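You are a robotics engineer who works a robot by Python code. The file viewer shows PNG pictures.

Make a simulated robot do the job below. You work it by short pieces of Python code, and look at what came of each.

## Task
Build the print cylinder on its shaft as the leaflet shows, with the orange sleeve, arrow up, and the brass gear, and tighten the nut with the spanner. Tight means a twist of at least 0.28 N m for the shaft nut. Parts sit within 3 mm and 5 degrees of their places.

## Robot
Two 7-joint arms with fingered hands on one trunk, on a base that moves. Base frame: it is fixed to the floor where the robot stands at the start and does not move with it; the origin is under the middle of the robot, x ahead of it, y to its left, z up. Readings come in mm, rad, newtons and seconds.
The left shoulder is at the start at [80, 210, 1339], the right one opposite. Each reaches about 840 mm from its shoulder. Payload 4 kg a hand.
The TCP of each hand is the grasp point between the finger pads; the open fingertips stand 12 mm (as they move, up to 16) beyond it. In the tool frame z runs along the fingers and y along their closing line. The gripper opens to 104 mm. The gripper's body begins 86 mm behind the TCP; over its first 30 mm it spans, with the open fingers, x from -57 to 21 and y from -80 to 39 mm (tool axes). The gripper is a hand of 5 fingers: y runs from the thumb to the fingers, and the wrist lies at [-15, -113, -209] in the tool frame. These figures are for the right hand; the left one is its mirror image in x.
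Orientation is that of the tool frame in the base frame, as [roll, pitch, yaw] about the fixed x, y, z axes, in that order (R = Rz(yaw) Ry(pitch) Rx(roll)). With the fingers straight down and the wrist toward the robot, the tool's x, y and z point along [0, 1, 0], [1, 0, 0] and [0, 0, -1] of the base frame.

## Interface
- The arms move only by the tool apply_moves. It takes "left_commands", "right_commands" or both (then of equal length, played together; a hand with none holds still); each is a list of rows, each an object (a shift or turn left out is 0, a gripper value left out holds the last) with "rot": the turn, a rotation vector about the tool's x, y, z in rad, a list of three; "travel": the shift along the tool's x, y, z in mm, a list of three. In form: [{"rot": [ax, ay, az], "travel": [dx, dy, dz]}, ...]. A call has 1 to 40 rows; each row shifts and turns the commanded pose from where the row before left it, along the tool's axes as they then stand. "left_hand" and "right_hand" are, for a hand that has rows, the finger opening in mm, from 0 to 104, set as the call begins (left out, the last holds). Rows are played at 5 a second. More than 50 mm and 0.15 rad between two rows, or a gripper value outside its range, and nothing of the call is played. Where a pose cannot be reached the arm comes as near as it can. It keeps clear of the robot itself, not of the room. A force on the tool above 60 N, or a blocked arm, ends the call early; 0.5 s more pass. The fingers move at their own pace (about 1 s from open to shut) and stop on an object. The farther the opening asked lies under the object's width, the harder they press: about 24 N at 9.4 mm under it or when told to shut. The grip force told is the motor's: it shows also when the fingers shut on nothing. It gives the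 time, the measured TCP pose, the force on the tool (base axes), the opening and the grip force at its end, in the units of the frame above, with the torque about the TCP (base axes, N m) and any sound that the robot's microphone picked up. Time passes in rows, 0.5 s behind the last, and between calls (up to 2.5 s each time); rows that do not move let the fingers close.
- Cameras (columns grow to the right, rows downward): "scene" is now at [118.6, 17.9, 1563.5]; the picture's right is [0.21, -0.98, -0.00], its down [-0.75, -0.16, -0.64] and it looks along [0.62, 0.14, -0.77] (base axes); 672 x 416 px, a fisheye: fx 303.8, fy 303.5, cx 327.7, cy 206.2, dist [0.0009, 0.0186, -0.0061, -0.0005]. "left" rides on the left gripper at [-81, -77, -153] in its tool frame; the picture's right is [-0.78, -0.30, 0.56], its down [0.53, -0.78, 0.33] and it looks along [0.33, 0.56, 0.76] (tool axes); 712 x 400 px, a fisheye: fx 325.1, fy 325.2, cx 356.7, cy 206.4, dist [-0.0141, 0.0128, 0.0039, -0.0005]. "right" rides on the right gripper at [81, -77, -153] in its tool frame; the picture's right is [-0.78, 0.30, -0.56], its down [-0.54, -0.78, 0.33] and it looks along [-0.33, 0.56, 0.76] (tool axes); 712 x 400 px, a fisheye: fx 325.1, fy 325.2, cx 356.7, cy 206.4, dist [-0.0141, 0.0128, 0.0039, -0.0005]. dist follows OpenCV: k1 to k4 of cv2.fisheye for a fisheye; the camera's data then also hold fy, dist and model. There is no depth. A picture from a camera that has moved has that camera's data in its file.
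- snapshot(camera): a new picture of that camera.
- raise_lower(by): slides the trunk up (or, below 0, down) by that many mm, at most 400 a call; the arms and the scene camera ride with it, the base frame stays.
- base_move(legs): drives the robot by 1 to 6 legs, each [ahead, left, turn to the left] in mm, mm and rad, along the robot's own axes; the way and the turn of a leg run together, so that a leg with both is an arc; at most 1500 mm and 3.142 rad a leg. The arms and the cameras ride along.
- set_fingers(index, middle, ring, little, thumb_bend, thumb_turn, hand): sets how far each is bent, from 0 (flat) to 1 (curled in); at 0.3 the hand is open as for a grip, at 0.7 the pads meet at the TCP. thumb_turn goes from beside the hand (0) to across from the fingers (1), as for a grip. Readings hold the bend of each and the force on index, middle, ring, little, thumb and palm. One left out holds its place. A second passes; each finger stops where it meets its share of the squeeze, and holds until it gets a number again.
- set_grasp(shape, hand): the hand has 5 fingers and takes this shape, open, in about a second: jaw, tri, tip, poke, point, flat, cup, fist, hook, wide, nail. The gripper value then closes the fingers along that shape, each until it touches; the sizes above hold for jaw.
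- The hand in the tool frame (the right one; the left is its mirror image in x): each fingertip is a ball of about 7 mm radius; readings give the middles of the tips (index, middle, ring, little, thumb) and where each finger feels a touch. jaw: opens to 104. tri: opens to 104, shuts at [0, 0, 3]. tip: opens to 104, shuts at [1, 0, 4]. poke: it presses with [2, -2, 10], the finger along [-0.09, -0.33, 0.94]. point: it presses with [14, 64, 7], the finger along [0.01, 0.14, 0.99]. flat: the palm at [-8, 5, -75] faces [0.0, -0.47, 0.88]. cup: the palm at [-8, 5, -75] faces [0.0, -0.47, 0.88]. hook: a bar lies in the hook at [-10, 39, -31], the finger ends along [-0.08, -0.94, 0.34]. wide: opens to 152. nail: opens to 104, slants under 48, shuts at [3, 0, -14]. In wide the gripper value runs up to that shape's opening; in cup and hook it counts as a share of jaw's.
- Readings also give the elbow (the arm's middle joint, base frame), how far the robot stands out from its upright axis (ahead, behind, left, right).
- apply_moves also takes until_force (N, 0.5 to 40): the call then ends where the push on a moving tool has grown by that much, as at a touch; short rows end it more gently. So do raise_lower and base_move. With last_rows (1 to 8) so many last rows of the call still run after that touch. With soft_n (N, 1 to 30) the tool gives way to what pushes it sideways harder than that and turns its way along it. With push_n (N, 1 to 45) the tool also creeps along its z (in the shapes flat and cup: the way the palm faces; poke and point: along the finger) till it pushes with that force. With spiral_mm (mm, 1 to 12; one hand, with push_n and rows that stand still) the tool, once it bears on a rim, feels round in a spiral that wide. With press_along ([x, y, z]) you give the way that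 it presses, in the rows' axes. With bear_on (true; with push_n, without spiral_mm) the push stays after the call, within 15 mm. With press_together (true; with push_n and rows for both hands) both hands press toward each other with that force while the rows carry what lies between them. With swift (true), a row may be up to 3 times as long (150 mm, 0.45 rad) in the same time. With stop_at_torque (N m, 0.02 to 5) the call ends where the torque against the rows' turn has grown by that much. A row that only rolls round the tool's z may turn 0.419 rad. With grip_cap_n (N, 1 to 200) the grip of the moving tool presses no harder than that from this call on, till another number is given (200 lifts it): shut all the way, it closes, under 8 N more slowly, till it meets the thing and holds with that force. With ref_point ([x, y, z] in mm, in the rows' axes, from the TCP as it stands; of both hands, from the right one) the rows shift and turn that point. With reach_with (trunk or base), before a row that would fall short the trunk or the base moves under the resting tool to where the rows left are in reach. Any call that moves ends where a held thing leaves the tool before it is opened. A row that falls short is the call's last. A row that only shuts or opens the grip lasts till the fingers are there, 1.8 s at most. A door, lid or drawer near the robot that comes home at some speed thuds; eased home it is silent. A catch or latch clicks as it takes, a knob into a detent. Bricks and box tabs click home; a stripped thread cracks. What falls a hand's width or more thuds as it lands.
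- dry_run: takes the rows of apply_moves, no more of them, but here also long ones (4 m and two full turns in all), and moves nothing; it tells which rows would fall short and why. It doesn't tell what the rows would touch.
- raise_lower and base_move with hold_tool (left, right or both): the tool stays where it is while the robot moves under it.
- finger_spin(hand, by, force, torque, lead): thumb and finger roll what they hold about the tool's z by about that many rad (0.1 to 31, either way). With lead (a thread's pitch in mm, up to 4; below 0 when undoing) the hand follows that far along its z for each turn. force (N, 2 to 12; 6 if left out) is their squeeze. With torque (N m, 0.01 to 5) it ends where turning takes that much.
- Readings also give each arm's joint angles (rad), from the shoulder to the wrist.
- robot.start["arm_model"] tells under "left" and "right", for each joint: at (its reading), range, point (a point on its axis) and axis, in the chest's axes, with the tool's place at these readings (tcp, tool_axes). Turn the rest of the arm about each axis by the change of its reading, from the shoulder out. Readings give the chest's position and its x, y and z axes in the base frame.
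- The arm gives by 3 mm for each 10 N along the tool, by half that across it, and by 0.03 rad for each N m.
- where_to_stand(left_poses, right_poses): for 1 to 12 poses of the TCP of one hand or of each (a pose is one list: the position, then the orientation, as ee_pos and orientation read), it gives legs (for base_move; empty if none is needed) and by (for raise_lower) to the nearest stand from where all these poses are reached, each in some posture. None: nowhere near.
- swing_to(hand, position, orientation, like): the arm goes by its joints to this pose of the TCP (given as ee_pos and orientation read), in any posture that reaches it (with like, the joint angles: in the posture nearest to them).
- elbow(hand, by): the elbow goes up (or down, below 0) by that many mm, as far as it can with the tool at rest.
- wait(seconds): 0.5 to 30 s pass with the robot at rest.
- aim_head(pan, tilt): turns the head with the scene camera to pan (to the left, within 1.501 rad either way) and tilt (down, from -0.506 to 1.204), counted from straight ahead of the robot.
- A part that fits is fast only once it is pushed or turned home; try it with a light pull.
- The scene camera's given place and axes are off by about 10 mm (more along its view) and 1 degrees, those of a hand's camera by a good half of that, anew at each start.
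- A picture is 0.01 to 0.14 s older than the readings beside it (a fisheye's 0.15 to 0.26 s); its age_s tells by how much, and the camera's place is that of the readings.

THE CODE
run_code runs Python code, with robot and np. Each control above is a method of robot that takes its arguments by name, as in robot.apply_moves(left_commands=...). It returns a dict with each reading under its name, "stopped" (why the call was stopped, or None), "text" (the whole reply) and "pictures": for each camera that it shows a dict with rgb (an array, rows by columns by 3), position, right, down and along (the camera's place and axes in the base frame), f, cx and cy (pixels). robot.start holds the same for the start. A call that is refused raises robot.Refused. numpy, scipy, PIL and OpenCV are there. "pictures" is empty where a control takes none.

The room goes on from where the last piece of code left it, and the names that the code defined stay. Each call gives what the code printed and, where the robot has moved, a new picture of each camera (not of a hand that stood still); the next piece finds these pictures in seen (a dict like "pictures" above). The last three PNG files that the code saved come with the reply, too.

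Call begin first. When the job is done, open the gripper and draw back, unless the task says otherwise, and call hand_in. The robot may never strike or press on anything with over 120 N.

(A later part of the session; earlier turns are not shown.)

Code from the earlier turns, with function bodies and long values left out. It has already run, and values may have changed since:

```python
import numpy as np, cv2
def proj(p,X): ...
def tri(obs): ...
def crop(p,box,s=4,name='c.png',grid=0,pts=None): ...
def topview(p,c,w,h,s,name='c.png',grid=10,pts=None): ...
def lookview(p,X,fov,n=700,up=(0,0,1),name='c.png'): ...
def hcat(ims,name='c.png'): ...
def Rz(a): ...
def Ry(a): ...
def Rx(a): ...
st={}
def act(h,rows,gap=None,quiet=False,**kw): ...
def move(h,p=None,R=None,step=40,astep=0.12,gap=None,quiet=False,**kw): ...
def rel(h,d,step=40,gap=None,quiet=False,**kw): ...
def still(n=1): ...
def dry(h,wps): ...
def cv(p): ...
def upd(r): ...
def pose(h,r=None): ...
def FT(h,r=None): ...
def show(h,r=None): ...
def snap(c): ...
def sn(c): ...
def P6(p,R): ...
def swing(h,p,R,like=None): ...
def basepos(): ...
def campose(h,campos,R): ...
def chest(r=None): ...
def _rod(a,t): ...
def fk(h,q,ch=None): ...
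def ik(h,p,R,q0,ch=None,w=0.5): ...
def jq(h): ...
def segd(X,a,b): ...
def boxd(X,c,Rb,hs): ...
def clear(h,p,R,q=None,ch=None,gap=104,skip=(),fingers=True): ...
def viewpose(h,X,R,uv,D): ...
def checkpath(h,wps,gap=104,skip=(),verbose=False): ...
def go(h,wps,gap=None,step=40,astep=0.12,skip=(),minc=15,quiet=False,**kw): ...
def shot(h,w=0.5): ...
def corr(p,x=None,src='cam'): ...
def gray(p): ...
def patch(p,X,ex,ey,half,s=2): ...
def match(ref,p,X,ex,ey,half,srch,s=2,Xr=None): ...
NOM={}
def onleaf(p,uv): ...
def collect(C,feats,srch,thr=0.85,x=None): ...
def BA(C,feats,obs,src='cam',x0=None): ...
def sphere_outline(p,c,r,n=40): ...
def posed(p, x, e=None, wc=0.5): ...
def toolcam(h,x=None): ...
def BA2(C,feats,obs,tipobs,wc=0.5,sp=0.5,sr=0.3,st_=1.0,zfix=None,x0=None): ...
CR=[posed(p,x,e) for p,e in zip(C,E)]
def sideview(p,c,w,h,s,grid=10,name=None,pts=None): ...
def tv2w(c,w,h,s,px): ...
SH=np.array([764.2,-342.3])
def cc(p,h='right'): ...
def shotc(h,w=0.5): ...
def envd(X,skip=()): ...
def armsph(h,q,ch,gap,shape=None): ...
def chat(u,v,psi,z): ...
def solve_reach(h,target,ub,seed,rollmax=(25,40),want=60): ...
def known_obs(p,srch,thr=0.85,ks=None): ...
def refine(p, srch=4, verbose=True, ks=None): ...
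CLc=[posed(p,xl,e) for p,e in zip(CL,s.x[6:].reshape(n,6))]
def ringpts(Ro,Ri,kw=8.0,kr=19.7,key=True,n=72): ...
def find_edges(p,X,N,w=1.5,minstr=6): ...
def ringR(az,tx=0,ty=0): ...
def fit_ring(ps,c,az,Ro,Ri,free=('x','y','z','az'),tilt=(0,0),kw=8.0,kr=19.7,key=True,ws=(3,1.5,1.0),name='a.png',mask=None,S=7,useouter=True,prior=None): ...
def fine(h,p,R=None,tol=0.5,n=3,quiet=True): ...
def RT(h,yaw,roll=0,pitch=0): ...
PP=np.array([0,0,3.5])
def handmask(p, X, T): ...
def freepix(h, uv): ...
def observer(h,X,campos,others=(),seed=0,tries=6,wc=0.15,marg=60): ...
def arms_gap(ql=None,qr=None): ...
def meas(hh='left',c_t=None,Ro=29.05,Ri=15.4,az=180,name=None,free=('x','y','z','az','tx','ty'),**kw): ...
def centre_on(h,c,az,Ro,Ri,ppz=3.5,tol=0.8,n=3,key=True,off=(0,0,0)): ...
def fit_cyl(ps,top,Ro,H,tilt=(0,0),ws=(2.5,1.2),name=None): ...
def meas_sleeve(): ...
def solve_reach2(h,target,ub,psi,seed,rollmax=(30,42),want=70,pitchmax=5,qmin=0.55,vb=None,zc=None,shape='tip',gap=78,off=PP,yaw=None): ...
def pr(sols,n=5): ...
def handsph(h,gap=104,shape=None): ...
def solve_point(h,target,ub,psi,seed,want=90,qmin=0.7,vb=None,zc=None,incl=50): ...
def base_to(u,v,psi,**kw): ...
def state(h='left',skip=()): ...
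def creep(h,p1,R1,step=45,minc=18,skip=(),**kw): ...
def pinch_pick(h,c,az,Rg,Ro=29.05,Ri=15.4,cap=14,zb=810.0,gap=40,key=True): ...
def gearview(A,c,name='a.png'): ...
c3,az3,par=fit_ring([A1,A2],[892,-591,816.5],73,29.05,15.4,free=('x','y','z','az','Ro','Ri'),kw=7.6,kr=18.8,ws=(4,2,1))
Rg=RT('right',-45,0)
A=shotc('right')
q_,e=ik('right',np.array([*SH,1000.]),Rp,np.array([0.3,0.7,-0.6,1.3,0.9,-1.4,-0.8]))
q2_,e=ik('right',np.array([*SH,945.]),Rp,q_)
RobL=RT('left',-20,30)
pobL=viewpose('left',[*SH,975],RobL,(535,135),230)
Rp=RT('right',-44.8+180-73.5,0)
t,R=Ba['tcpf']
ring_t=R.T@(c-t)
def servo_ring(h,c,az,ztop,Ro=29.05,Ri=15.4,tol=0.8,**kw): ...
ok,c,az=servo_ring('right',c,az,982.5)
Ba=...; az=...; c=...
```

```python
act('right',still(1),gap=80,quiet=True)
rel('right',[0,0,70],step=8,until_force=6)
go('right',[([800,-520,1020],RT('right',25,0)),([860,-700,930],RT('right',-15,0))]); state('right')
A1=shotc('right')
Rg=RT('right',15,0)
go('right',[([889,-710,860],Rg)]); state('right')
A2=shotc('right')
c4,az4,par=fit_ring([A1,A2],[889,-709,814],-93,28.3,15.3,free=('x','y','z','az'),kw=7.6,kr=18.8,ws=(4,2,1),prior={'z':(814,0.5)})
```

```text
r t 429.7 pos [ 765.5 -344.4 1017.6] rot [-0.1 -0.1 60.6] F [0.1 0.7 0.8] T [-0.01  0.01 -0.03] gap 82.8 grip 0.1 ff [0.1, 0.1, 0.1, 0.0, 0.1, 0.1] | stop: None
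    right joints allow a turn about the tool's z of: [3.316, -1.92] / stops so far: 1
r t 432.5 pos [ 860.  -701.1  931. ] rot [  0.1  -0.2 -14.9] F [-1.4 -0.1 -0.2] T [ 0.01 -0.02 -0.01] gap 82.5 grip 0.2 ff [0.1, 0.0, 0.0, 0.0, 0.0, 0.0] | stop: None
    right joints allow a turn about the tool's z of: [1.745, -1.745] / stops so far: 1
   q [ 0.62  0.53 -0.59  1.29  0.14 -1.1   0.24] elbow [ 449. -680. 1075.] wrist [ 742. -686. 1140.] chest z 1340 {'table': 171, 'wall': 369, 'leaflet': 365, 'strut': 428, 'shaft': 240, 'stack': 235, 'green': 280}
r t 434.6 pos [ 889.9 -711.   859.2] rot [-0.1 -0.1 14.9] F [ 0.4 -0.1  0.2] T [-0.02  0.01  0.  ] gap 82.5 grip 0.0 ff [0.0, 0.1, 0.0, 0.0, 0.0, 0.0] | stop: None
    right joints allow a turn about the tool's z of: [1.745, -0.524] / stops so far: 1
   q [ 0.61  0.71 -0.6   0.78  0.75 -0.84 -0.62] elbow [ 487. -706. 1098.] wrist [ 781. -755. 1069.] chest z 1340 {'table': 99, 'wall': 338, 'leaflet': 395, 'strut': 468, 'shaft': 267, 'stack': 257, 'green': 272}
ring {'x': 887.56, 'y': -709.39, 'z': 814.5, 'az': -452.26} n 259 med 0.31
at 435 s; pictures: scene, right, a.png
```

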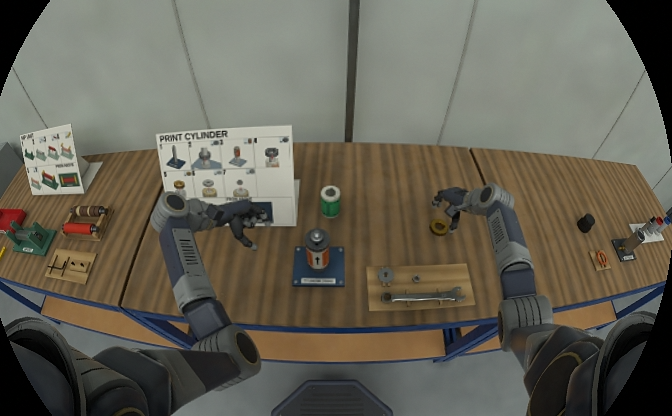

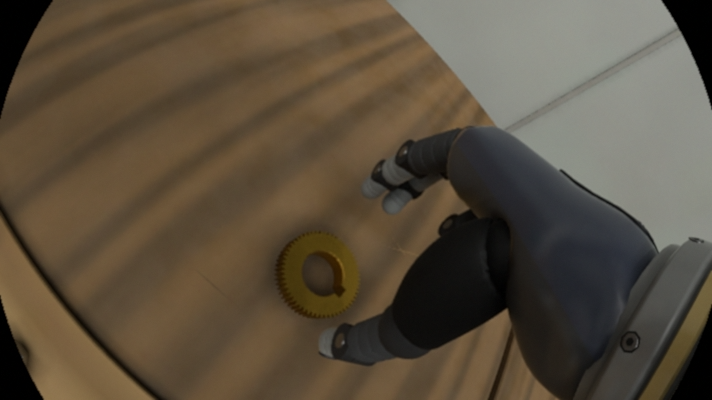

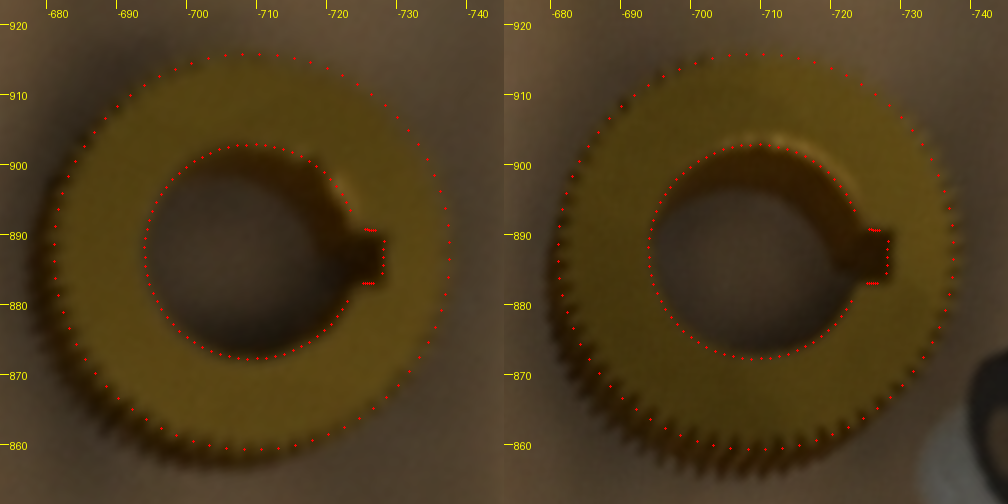

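```python
az4=-92.3
cc_,a=pinch_pick('right',c4,az4,Rg,Ro=28.3,Ri=15.3,zb=809.3,key=False)
act('right',still(2),gap=38,grip_cap_n=16)
zg=pose('right')[0][2]
rel('right',[0,0,25],step=6)
Rs=RT('right',-50,0)
go('right',[([845,-570,838],Rs)],step=20,astep=0.09,skip=('table',))
move('right',[845,-570,zg+6],Rs,step=5,quiet=True)
r=rel('right',[0,0,-10],step=1.0,until_force=2.5)
act('right',still(1),gap=80,quiet=True)
rel('right',[0,0,60],step=10,quiet=True)
A1=shotc('right')
Rg=RT('right',55,0)
go('right',[([845,-570,865],Rg)]); state('right')
A2=shotc('right')
c4,az4,par=fit_ring([A1,A2],[845,-570,814.3],-157,28.3,15.3,free=('x','y','z','az'),kw=7.6,kr=18.8,ws=(4,2,1),prior={'z':(814.3,0.5)})
```

```text
r t 439.4 pos [ 885.9 -708.3  812.7] rot [-0.1 -0.1 15. ] F [-0.3  0.7  0.1] T [ 0.01  0.02 -0.01] gap 82.5 grip 0.0 ff [0.0, 0.0, 0.0, 0.0, 0.0, 0.0] | stop: None
    right joints allow a turn about the tool's z of: [1.571, -0.349] / stops so far: 1
ring {'x': 887.66, 'y': -709.79} n 101 med 0.36
   d [ 1.79 -2.66  0.  ]
ring {'x': 887.22, 'y': -708.32} n 118 med 0.33
   d [-1.54  1.33  0.  ]
ring {'x': 888.34, 'y': -709.94} n 106 med 0.35
   d [ 0.57 -0.75  0.  ]
   tips [[931.2, -688.5, 809.4], [841.6, -720.7, 810.3]]
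r t 443.9 pos [ 887.8 -708.6  813. ] rot [ 0.1  0.  15.4] F [ 1.2 -0.9  0.6] T [-0.01 -0.02  0.03] gap 49.8 grip 15.8 ff [6.7, 9.2, 0.1, 0.1, 15.6, 0.0] | stop: None
    right joints allow a turn about the tool's z of: [1.571, -0.349] / stops so far: 1
r t 445.4 pos [ 886.9 -710.6  837.2] rot [ 0.  -0.  15.3] F [ 1.1 -0.  -1.8] T [-0.01 -0.01 -0.01] gap 49.2 grip 16.6 ff [6.8, 9.0, 0.0, 0.0, 15.7, 0.1] | stop: None
    right joints allow a turn about the tool's z of: [1.745, -0.524] / stops so far: 1
r t 448.5 pos [ 847.6 -569.7  839. ] rot [ -0.3  -0.1 -49.9] F [-0.3 -0.3 -2.4] T [ 0.03 -0.01  0.03] gap 49.2 grip 16.5 ff [6.6, 9.2, 0.0, 0.0, 15.7, 0.0] | stop: None
    right joints allow a turn about the tool's z of: [0.873, -2.443] / stops so far: 1
r t 452.1 pos [ 842.9 -569.4  812.9] rot [  0.    0.4 -50. ] F [-0.2  0.3 -0.7] T [-0.04 -0.02  0.01] gap 49.2 grip 16.4 ff [6.8, 9.2, 0.0, 0.1, 15.6, 0.0] | stop: stopped in row 9 (right hand): the force on the tool changed by as much as was asked; the commanded pose now lies on the row's line, as far along as the tool got
    right joints allow a turn about the tool's z of: [0.698, -2.269] / stops so far: 1 / stopped in row 9 (right hand): the force on the tool changed by as much as was asked; the commanded pose now lies on the row's line, as far along as the tool got
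r t 459.4 pos [ 846.  -570.6  867.3] rot [-0.1 -0.  54.9] F [0.3 0.2 0.9] T [ 0.01 -0.    0.02] gap 81.2 grip 0.0 ff [0.0, 0.0, 0.0, 0.0, 0.0, 0.0] | stop: None
    right joints allow a turn about the tool's z of: [2.793, -0.698] / stops so far: 1
   q [ 0.49  0.67 -0.66  0.88  0.97 -1.11 -1.12] elbow [ 492. -683. 1093.] wrist [ 791. -671. 1078.] chest z 1341 {'table': 107, 'wall': 384, 'leaflet': 247, 'strut': 336, 'shaft': 182, 'stack': 168, 'green': 126}
ring {'x': 841.71, 'y': -567.97, 'z': 813.13, 'az': -159.67} n 245 med 0.29
at 460 s; pictures: scene, right, a.png
```

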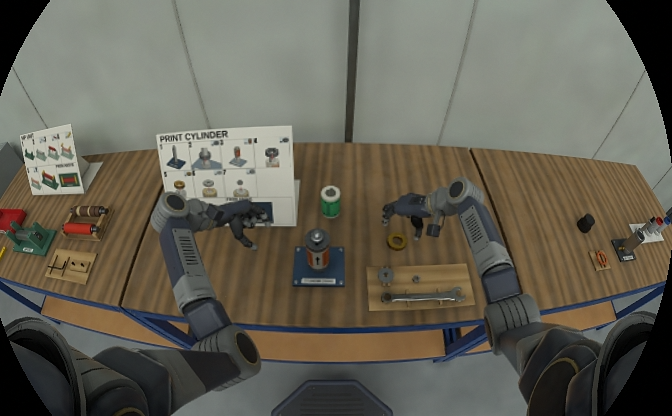

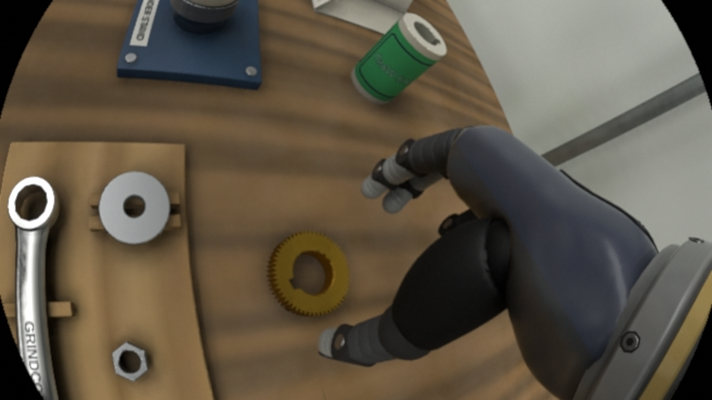

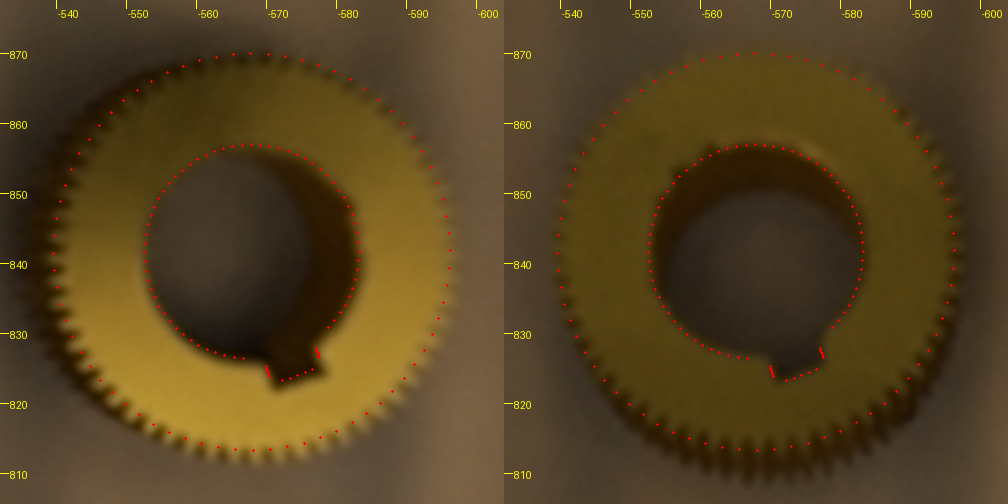

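```python
Aboard=A2
c4[2]=814
cc_,a=pinch_pick('right',c4,-159.5,Rg,Ro=28.3,Ri=15.3,zb=809.0,key=False)
act('right',still(2),gap=38,grip_cap_n=16)
rel('right',[0,0,40],step=6,quiet=True)
Rp=RT('right',55-20.5,0)
go('right',[([830,-540,1000],RT('right',48,0)),([*SH,1025],Rp)],step=30,astep=0.09,skip=('table',)); state('right')
move('right',[*SH,1002],Rp,step=8,quiet=True); print(arms_gap())
ring_t=np.array([0,1,-1.0])
c,az,par,Ba,Bb=meas('right',Ro=28.3,Ri=15.3,name='a.png',ws=(3,2,1)); t,R=Ba['tcpf']; ring_t=R.T@(c-t); print(ring_t)
```

```text
r t 463.1 pos [ 842.6 -568.3  812.4] rot [-0.1 -0.3 54.7] F [-0.   0.6 -1.2] T [-0.05  0.03  0.01] gap 81.2 grip 0.0 ff [0.1, 0.1, 0.1, 0.1, 0.0, 0.1] | stop: None
    right joints allow a turn about the tool's z of: [2.443, -0.524] / stops so far: 1
ring {'x': 840.52, 'y': -568.59} n 108 med 0.44
   d [-1.99 -0.64  0.  ]
ring {'x': 840.68, 'y': -568.56} n 106 med 0.27
   d [ 0.46 -0.48  0.  ]
   tips [[859.8, -524.1, 810.3], [812.2, -607.6, 810.9]]
r t 466.3 pos [ 840.1 -568.1  814. ] rot [-0.1 -0.3 54.7] F [-0.9  1.1 -0.2] T [-0.02  0.01  0.01] gap 50.0 grip 15.8 ff [8.0, 7.8, 0.0, 0.0, 16.0, 0.0] | stop: None
    right joints allow a turn about the tool's z of: [2.618, -0.524] / stops so far: 1
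r t 471.4 pos [ 764.4 -344.8 1027.3] rot [-0.2  0.1 34.8] F [-0.2 -0.2 -2.4] T [-0.01 -0.02  0.04] gap 48.8 grip 16.0 ff [7.2, 8.7, 0.1, 0.1, 15.3, 0.0] | stop: None
    right joints allow a turn about the tool's z of: [1.396, -2.443] / stops so far: 1
   q [ 0.1   0.63 -0.8   1.61  0.35 -1.4   0.2 ] elbow [ 508. -621. 1090.] wrist [ 676. -421. 1238.] chest z 1341 {'table': 235, 'wall': 467, 'leaflet': 195, 'strut': 225, 'shaft': 41, 'stack': 46, 'green': 184}
101.0
ring {'x': 764.73, 'y': -341.3, 'z': 1000.49, 'az': 180.68, 'tx': -1.26, 'ty': -0.53} n 229 med 0.3
   off [0.53 1.  ] tcp [ 764.5 -340.5 1001. ]
[-0.756 -0.295  0.465]
at 474 s; pictures: scene, right, a.png
```

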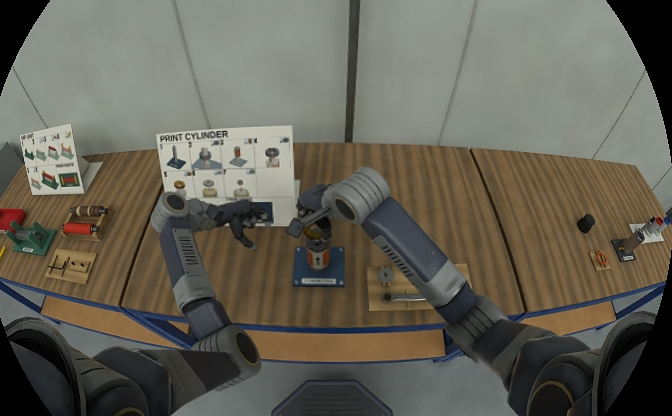

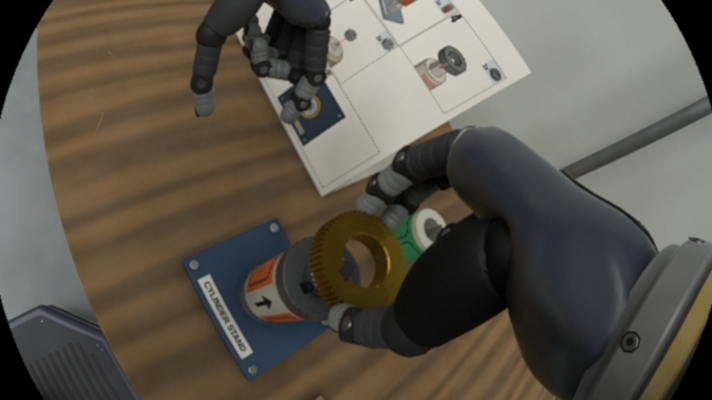

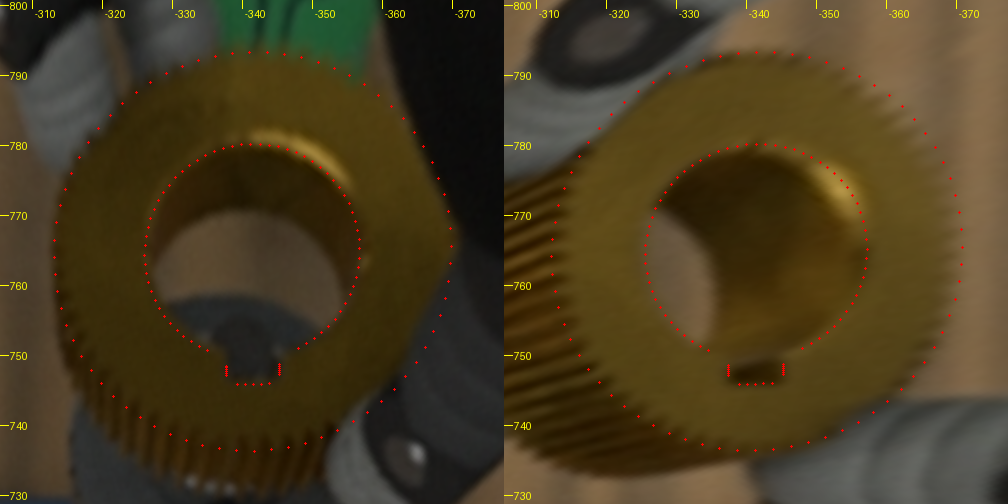

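```python
ok,c,az=servo_ring('right',c,az,980.5,Ro=28.3,Ri=15.3)
if ok:
    r=rel('right',[0,0,-21],step=1.2,until_force=5)
    c,az,par,Ba,Bb=meas('right',Ro=28.3,Ri=15.3,name='a.png')
```

```text
ring {'x': 763.61, 'y': -343.41, 'z': 978.97, 'az': 178.89, 'tx': 0.27, 'ty': 0.42} n 235 med 0.31
   off [-0.59 -1.11] tcp [ 763.1 -342.2  979.9]
ring {'x': 764.05, 'y': -342.18, 'z': 978.62, 'az': 179.17, 'tx': 1.17, 'ty': 1.02} n 217 med 0.24
   off [-0.15  0.12] tcp [ 763.3 -340.8  979.8]
r t 480.6 pos [ 762.5 -341.   965.5] rot [ 0.3 -0.3 34. ] F [ 2.  -1.  -0.4] T [0.03 0.01 0.02] gap 48.6 grip 15.8 ff [7.8, 9.1, 0.0, 0.0, 15.3, 0.0] | stop: stopped in row 16 (right hand): the force on the tool changed by as much as was asked; the commanded pose now lies on the row's line, as far along as the tool got
    right joints allow a turn about the tool's z of: [2.618, -2.094] / stops so far: 1 / stopped in row 16 (right hand): the force on the tool changed by as much as was asked; the commanded pose now lies on the row's line, as far along as the tool got
ring {'x': 763.77, 'y': -341.84, 'z': 964.22, 'az': 181.7, 'tx': -0.99, 'ty': -1.11} n 227 med 0.32
   off [-0.43  0.46] tcp [ 763.3 -340.5  965. ]
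at 481 s; pictures: scene, right, a.png
```

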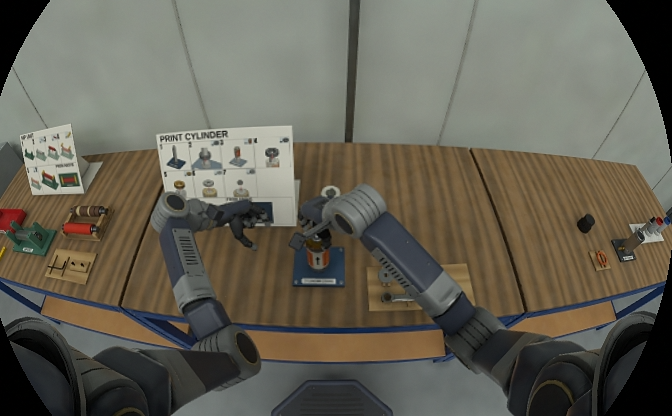

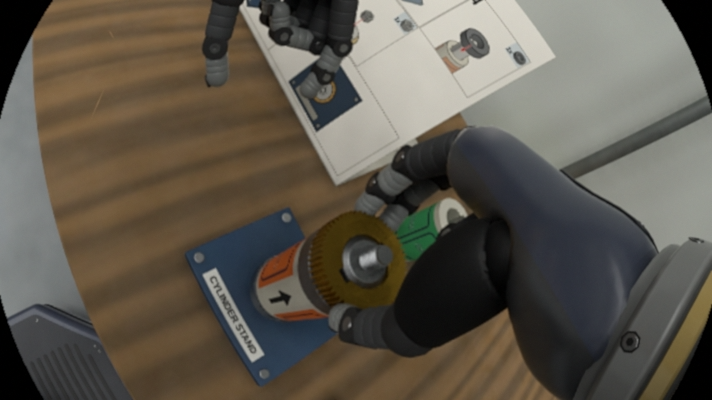

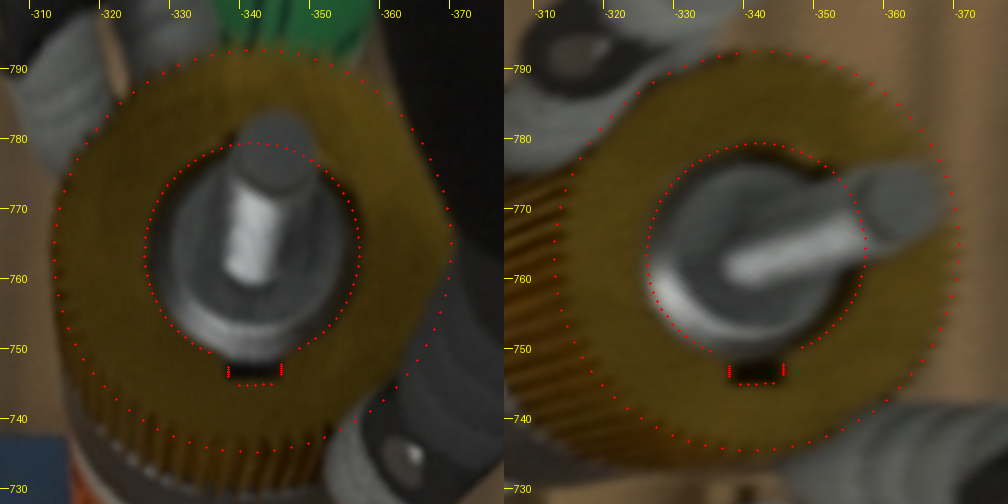

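```python
act('right',still(1),gap=80,quiet=True)
rel('right',[0,0,60],step=8,until_force=6,quiet=True)
go('right',[([760,-520,1010],RT('right',25,0)),([725,-600,900],RT('right',5,0))]); state('right')
A1=shotc('right'); Bl=refine(shotc('left',0))
go('right',[([700,-640,890],RT('right',50,0))]); state('right')
A2=shotc('right')
sideview(Bl,[*SH,890],100,220,5,name='a.png')
topview(A1,[700,-570,818],180,130,7,'b.png')
topview(A2,[700,-570,818],180,130,7,'c.png')
```

```text
r t 487.7 pos [ 724.3 -603.3  899.6] rot [0.1 0.  4.9] F [-0.2 -0.4  0.9] T [0.04 0.02 0.01] gap 81.2 grip 0.1 ff [0.0, 0.0, 0.0, 0.0, 0.1, 0.0] | stop: None
    right joints allow a turn about the tool's z of: [1.92, -3.316] / stops so far: 1
   q [ 0.75 -0.02 -0.6   1.74  0.15 -1.1  -0.26] elbow [ 320. -585. 1044.] wrist [ 608. -628. 1110.] chest z 1341 {'table': 140, 'wall': 504, 'leaflet': 348, 'strut': 438, 'shaft': 192, 'stack': 186, 'green': 241}
refine n 7 e [ 0.55 -0.35 -0.07  0.19 -0.26 -0.52] px 0.72
r t 490.6 pos [ 700.2 -637.1  889.8] rot [-0.1 -0.2 49.9] F [-1.1 -0.2  0. ] T [ 0.03  0.   -0.01] gap 81.2 grip 0.1 ff [0.1, 0.0, 0.1, 0.0, 0.0, 0.0] | stop: None
    right joints allow a turn about the tool's z of: [2.793, -2.618] / stops so far: 1
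   q [ 0.87  0.19 -0.48  1.53  0.7  -1.48 -1.24] elbow [ 359. -626. 1044.] wrist [ 634. -736. 1100.] chest z 1341 {'table': 129, 'wall': 530, 'leaflet': 365, 'strut': 462, 'shaft': 223, 'stack': 209, 'green': 269}
at 491 s; pictures: scene, right, a.png, b.png, c.png
```

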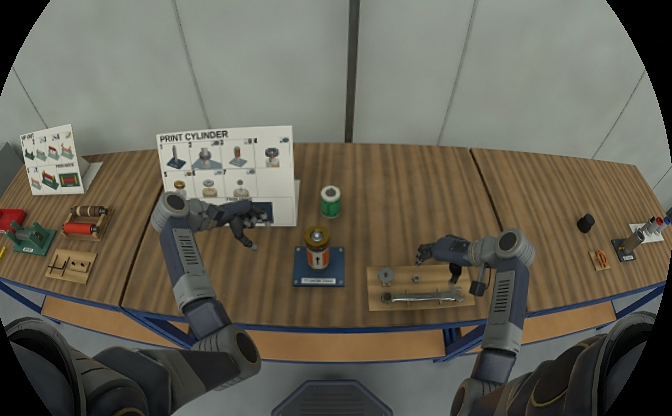

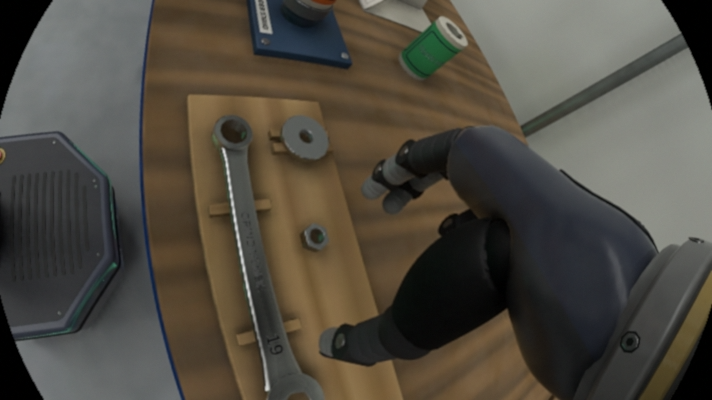

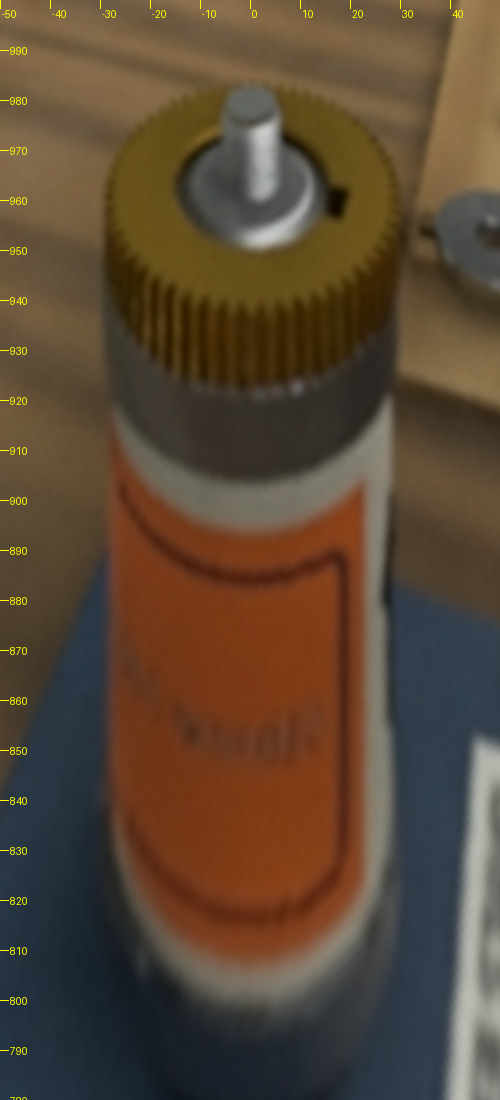

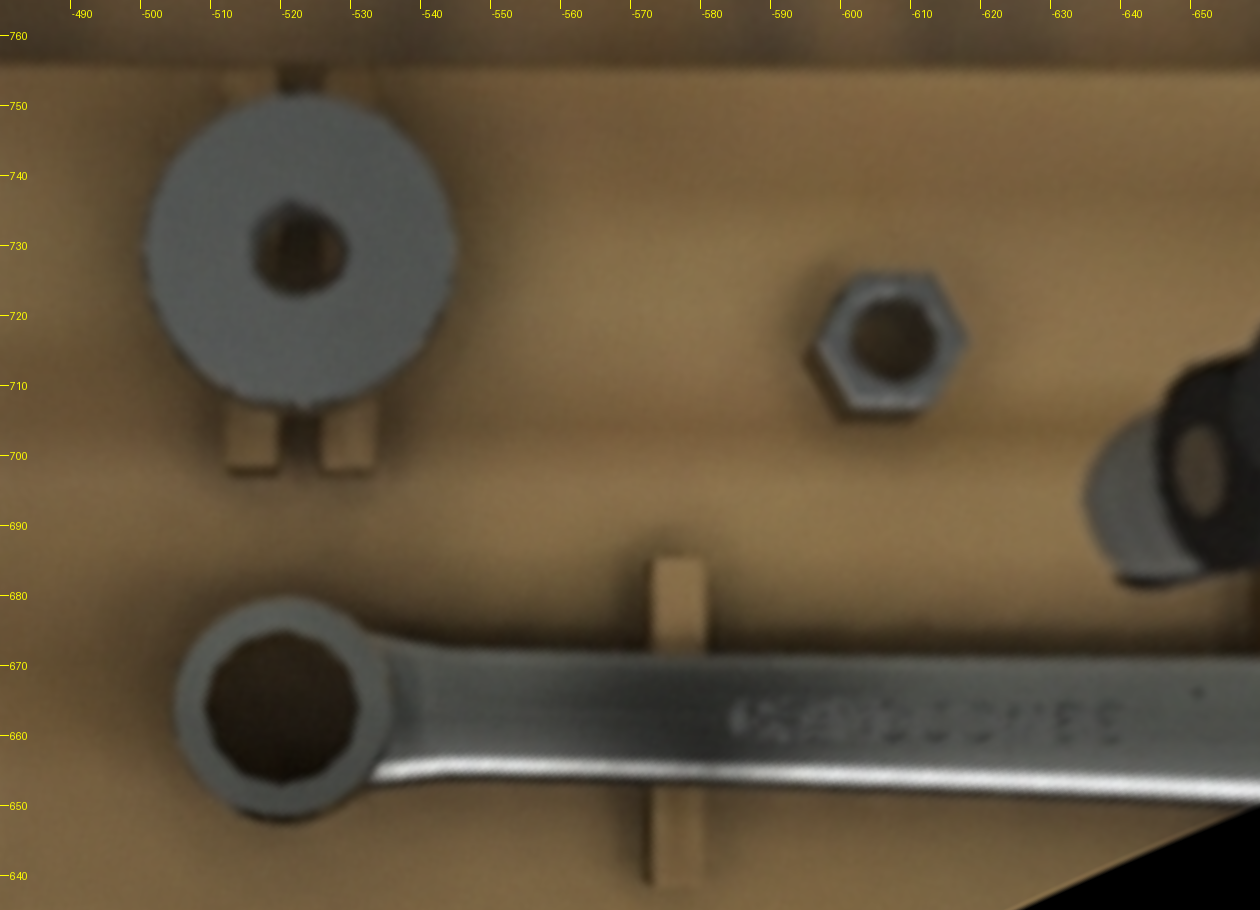

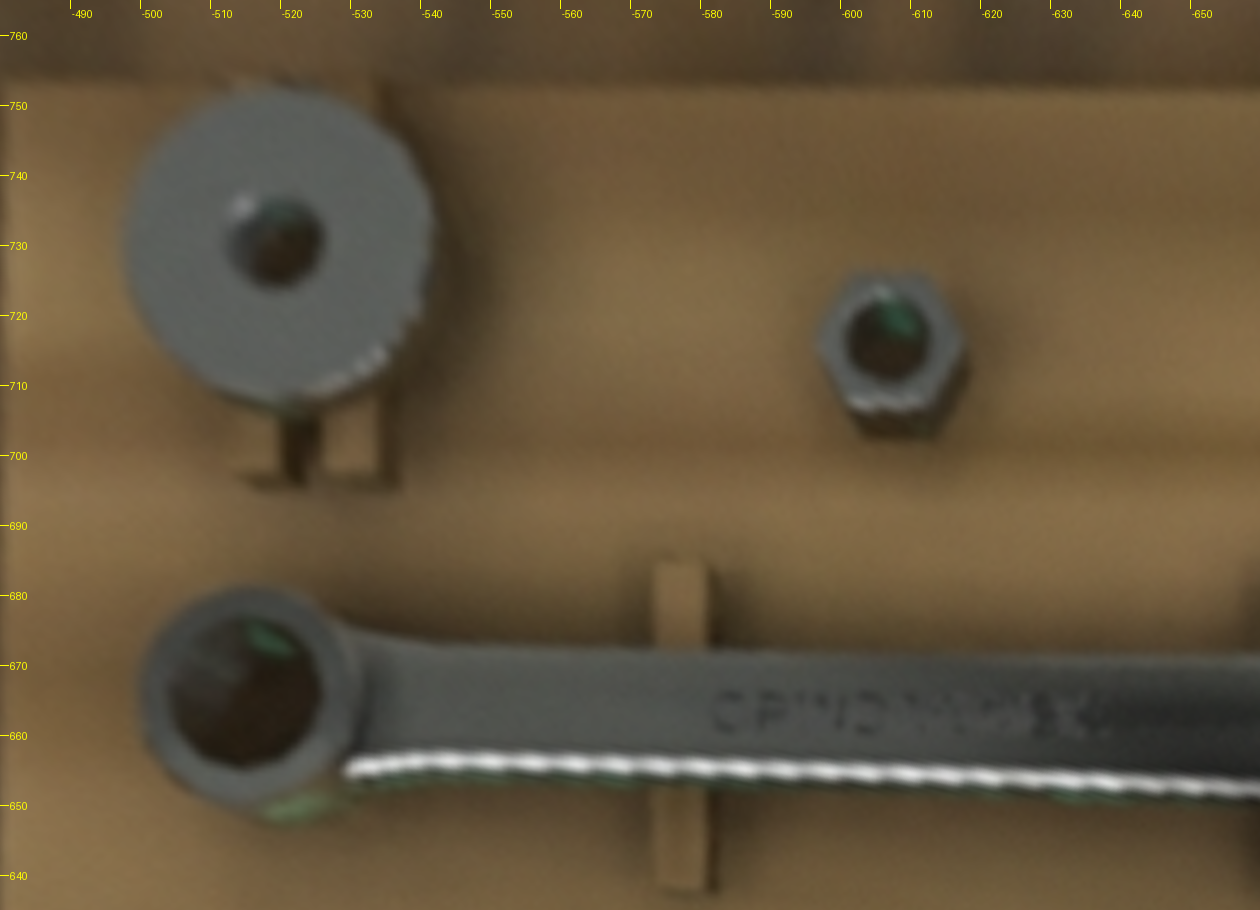

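```python
def tv(A,px,c=[700,-570,818],w=180,h=130,s=7): return (A,proj(A,tv2w(c,w,h,s,px))[0])
print('washer',tri([tv(A1,(300,250)),tv(A2,(277,243)),(Aboard,(134,206.5))]))
print('nut',tri([tv(A1,(893,341)),tv(A2,(890,340)),(Aboard,(130,360.5))]))
print('ring end',tri([tv(A1,(283,707)),tv(A2,(246,692)),(Aboard,(32,202))]))
print('bar',tri([tv(A1,(680,558)),tv(A2,(682,562)),(Aboard,(73,309))]))
print('wbar',tri([tv(A1,(348,468)),tv(A2,(352,472))]))
print('board corner',tri([(A2,(318,101)),(Aboard,(185,144)),(CR[7],(214,186))]))
cw,_,par=fit_ring([A1,A2,Aboard],[729,-523.5,822],0,22,6.5,free=('x','y','z','Ro','Ri'),key=False,name='a.png')
SPA=[A1,A2,Aboard]
hcat([lookview(A2,[664,-530,822],70,600,name=None),lookview(CLc[1],[664,-530,822],70,600,name=None)],'b.png')
```

```text
washer (array([ 728.026, -522.447,  821.816]), [array([-0.4, -0.7]), array([0.4, 0.6]), array([-0.8,  0.1])])
nut (array([ 717.006, -607.232,  817.064]), [array([-0.5, -0.9]), array([0.1, 0.3]), array([-0.7,  0.8])])
ring end (array([ 663.84 , -519.989,  824.78 ]), [array([-0.6, -1.4]), array([0.2, 0.8]), array([-1.2,  0.4])])
bar (array([ 686.611, -577.091,  814.074]), [array([-0.6, -1.3]), array([0.5, 1.1]), array([-1.4, -0.1])])
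wbar (array([ 698.332, -529.642,  816.745]), [array([-0.2,  0.1]), array([0.2, 0. ])])
board corner (array([ 760.981, -473.83 ,  809.649]), [array([1.1, 0.5]), array([-1.3, -0.3]), array([-0.4,  0.1])])
ring {'x': 728.17, 'y': -521.98, 'z': 821.18, 'Ro': 21.82, 'Ri': 6.47} n 391 med 0.3
at 491 s; pictures: a.png, b.png
```

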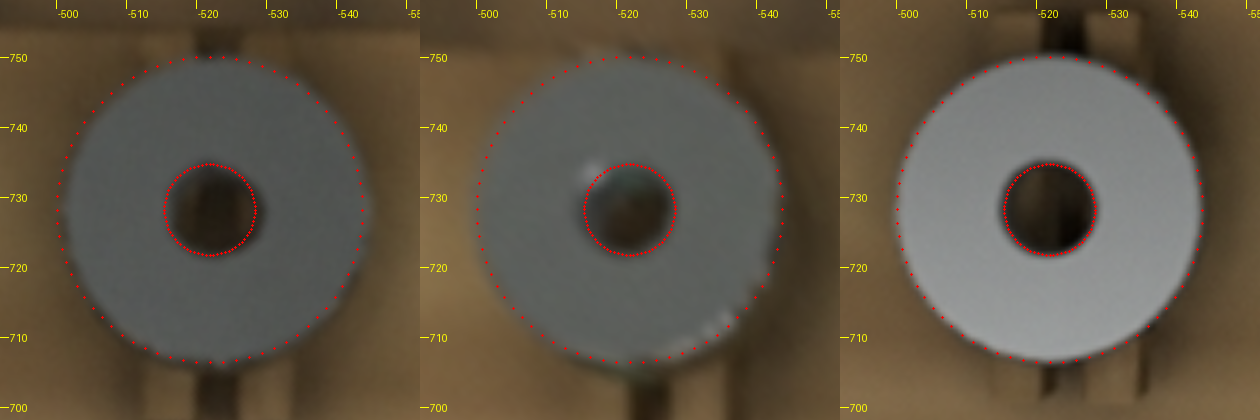

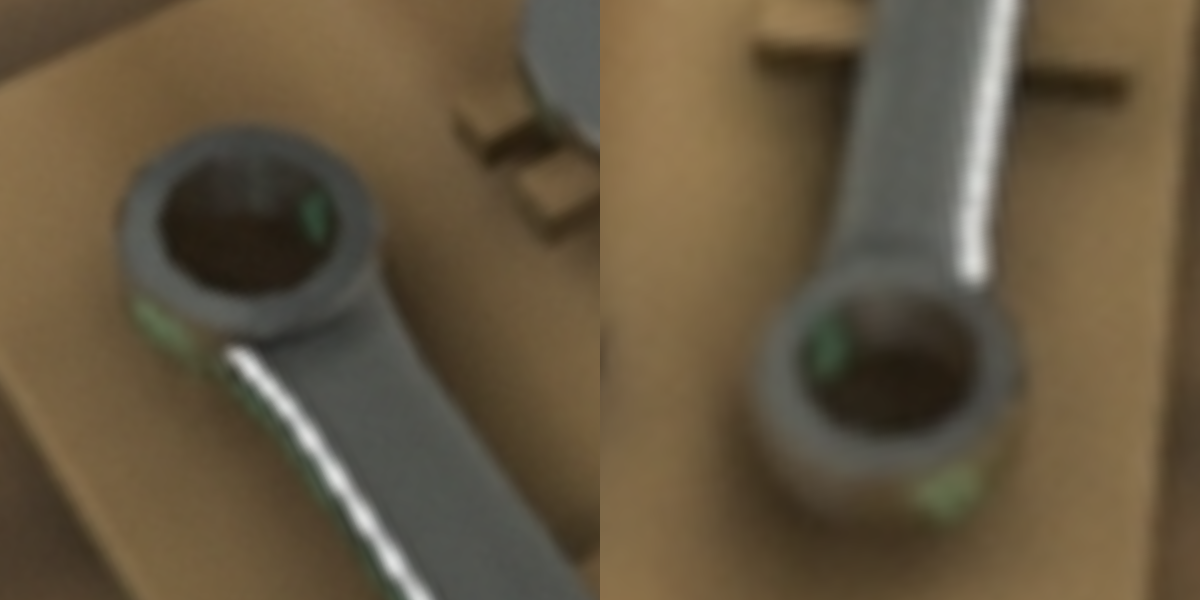

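```python
Rg=RT('right',75,0,-1.0)
cw=np.array([728.1,-522.2,821.3])
go('right',[([728,-540,880],Rg),([728.1,-522.2,845],Rg)],gap=62,skip=('table',)); state('right')
move('right',[728.1,-522.2,823.0],Rg,step=2,until_force=3)
cc_,a=centre_on('right',cw,0,21.8,6.5,tol=0.8,key=False,n=4)
t,R=pose('right'); print((t+np.array(st['right_fingertips'])@R.T)[[0,1,4]])
A=shotc('right'); t,R=A['tcpf']; print((t+np.array(st['right_fingertips'])@R.T)[[0,1,4]]); crop(A,(270,160,450,370),5,'a.png')
```

```text
r t 492.6 pos [ 728.1 -522.7  843.2] rot [ 0.1  1.3 75.2] F [-0.5 -0.5  0.8] T [-0.02  0.02  0.01] gap 62.6 grip 0.0 ff [0.0, 0.0, 0.0, 0.0, 0.0, 0.1] | stop: None
    right joints allow a turn about the tool's z of: [4.014, -2.094] / stops so far: 1
   q [ 0.59  0.36 -0.68  1.23  0.83 -1.35 -1.35] elbow [ 410. -651. 1051.] wrist [ 712. -632. 1058.] chest z 1341 {'table': 84, 'wall': 506, 'leaflet': 247, 'strut': 354, 'shaft': 102, 'stack': 88, 'green': 177}
r t 495.3 pos [ 727.9 -523.3  826. ] rot [ 0.1  1.2 75. ] F [-0.7 -0.7  0.2] T [0.02 0.03 0.02] gap 62.7 grip 0.0 ff [0.1, 0.0, 0.0, 0.0, 0.0, 0.0] | stop: None
    right joints allow a turn about the tool's z of: [4.014, -1.92] / stops so far: 1
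ring {'x': 728.75, 'y': -522.07} n 142 med 0.3
   d [0.63 0.74 0.  ]
ring {'x': 728.3, 'y': -522.15} n 138 med 0.21
   d [-0.11 -0.64  0.  ]
[[ 729.724 -482.459  821.241]
 [ 747.371 -487.306  821.006]
 [ 718.773 -559.107  823.706]]
[[ 729.296 -482.615  820.97 ]
 [ 746.945 -487.451  820.73 ]
 [ 718.395 -559.27   823.46 ]]
at 497 s; pictures: scene, right, a.png
```

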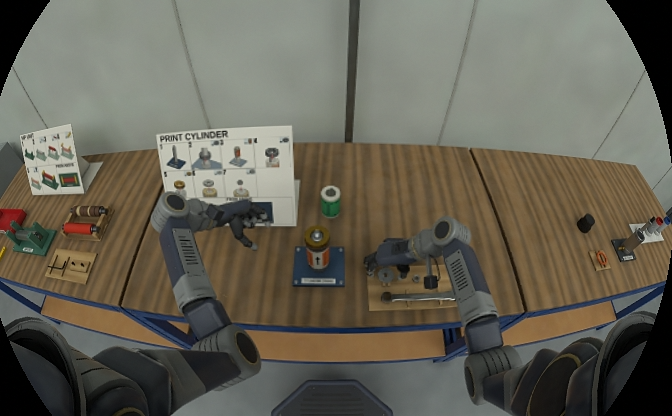

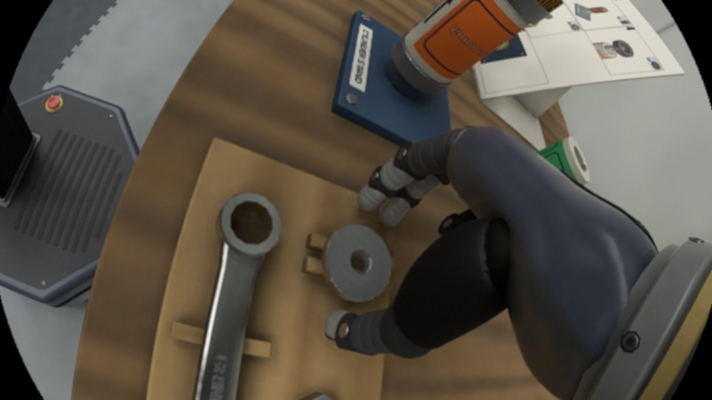

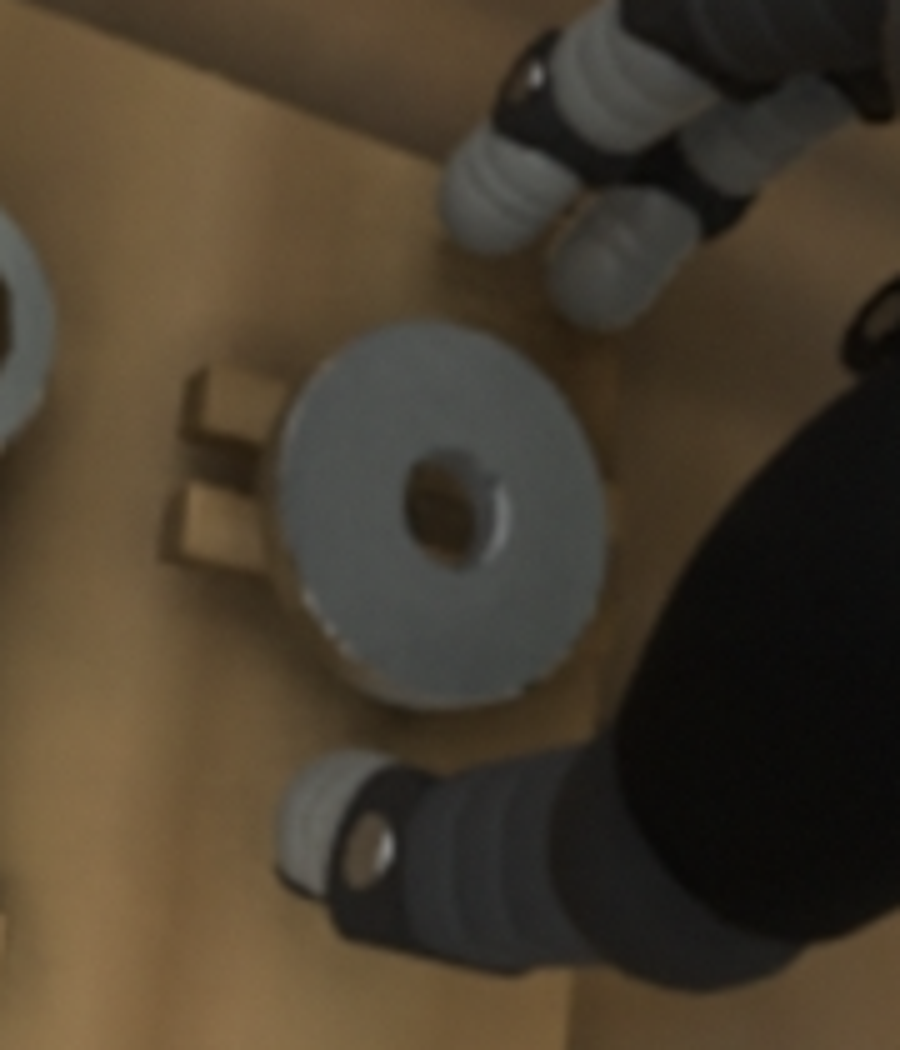

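```python
Rg=RT('right',75,0,0.7); p,R=pose('right')
move('right',p+[0,0,-2.8],Rg,step=1,until_force=3,quiet=True)
for i in range(3):
    A=shotc('right'); t,R=A['tcpf']; tp=(t+np.array(st['right_fingertips'])@R.T)[[0,1,4]]; zm=(tp[:2,2].mean()+tp[2,2])/2; print(tp.round(1).tolist(),zm)
    d=np.r_[cw[:2]-(t+R@PP)[:2],819.0-zm]
    if abs(d[2])<0.8 and np.linalg.norm(d[:2])<1.3: break
    rel('right',d*0.7,step=1,quiet=True)
act('right',still(2),gap=28,grip_cap_n=10)
rel('right',[0,0,30],step=5)
A=shotc('right'); t,R=A['tcpf']
c,az,par=fit_ring([A],t+[0,0,-1],0,21.8,6.5,free=('x','y','z','tx','ty'),key=False,ws=(3,2,1)); ring_t=R.T@(c-t); print(ring_t)
```

```text
[[729.5, -482.8, 818.8], [747.1, -487.6, 818.7], [718.6, -559.5, 818.7]] 818.7084990562257
r t 500.3 pos [ 728.9 -521.9  822.1] rot [ 0.1 -0.8 75.1] F [ 0.1 -0.2  0.9] T [-0.01 -0.03  0.01] gap 36.7 grip 9.7 ff [5.8, 5.0, 0.0, 0.0, 10.3, 0.0] | stop: None
    right joints allow a turn about the tool's z of: [4.014, -1.92] / stops so far: 1
r t 501.8 pos [ 728.9 -521.7  853. ] rot [-0.1 -0.8 75.1] F [-0.8 -0.4 -0.3] T [ 0.01 -0.01  0.02] gap 36.6 grip 10.0 ff [5.6, 4.9, 0.0, 0.0, 10.2, 0.0] | stop: None
    right joints allow a turn about the tool's z of: [4.014, -2.094] / stops so far: 1
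ring {'x': 724.19, 'y': -523.0, 'z': 855.47, 'tx': 0.44, 'ty': 1.58} n 130 med 0.21
[ 3.046 -2.237 -2.221]
at 502 s; pictures: scene, right, a.png
```

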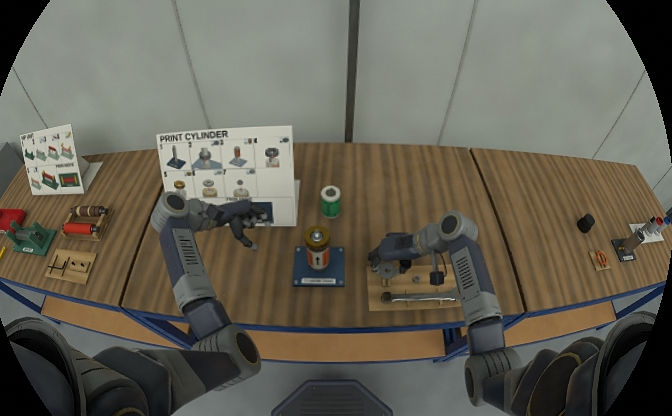

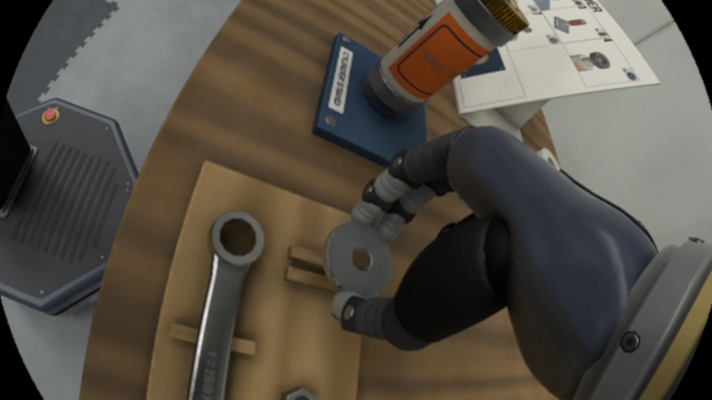

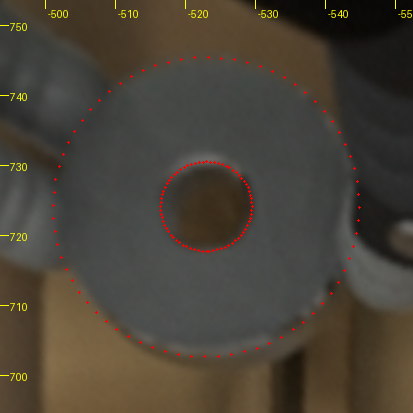

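```python
Rp=RT('right',10,0,0.7)
go('right',[([740,-510,1010],RT('right',45,0,0.7)),([*SH,1020],Rp)],step=30,astep=0.09,skip=('table',)); state('right')
move('right',[*SH,996],Rp,step=8,quiet=True); print(arms_gap())
ring_t=np.array([0.5,0,1.2])
c,az,par,Ba,Bb=meas('right',Ro=21.8,Ri=6.5,name='a.png',ws=(3,2,1),key=False,free=('x','y','z','tx','ty'),S=9); t,R=Ba['tcpf']; ring_t=R.T@(c-t); print(ring_t)
sideview(Bb,[*SH,985],90,80,10,name='b.png')
```

```text
r t 506.1 pos [ 764.2 -342.5 1018.4] rot [ 0.3 -0.9  9.6] F [ 0.1  0.5 -0.1] T [-0.04  0.    0.01] gap 36.4 grip 10.4 ff [5.6, 5.0, 0.1, 0.0, 10.2, 0.0] | stop: None
    right joints allow a turn about the tool's z of: [2.443, -2.967] / stops so far: 1
   q [-0.09  0.57 -0.72  1.6  -0.02 -1.5   0.66] elbow [ 495. -590. 1081.] wrist [ 648. -377. 1228.] chest z 1341 {'table': 230, 'wall': 467, 'leaflet': 195, 'strut': 226, 'shaft': 31, 'stack': 37, 'green': 180}
55.0
ring {'x': 765.28, 'y': -341.76, 'z': 993.24, 'tx': -0.35, 'ty': -0.63} n 249 med 0.38
   off [1.08 0.54] tcp [ 765.5 -342.1  996.2]
[ 0.388 -0.185  2.922]
at 508 s; pictures: scene, right, a.png, b.png
```

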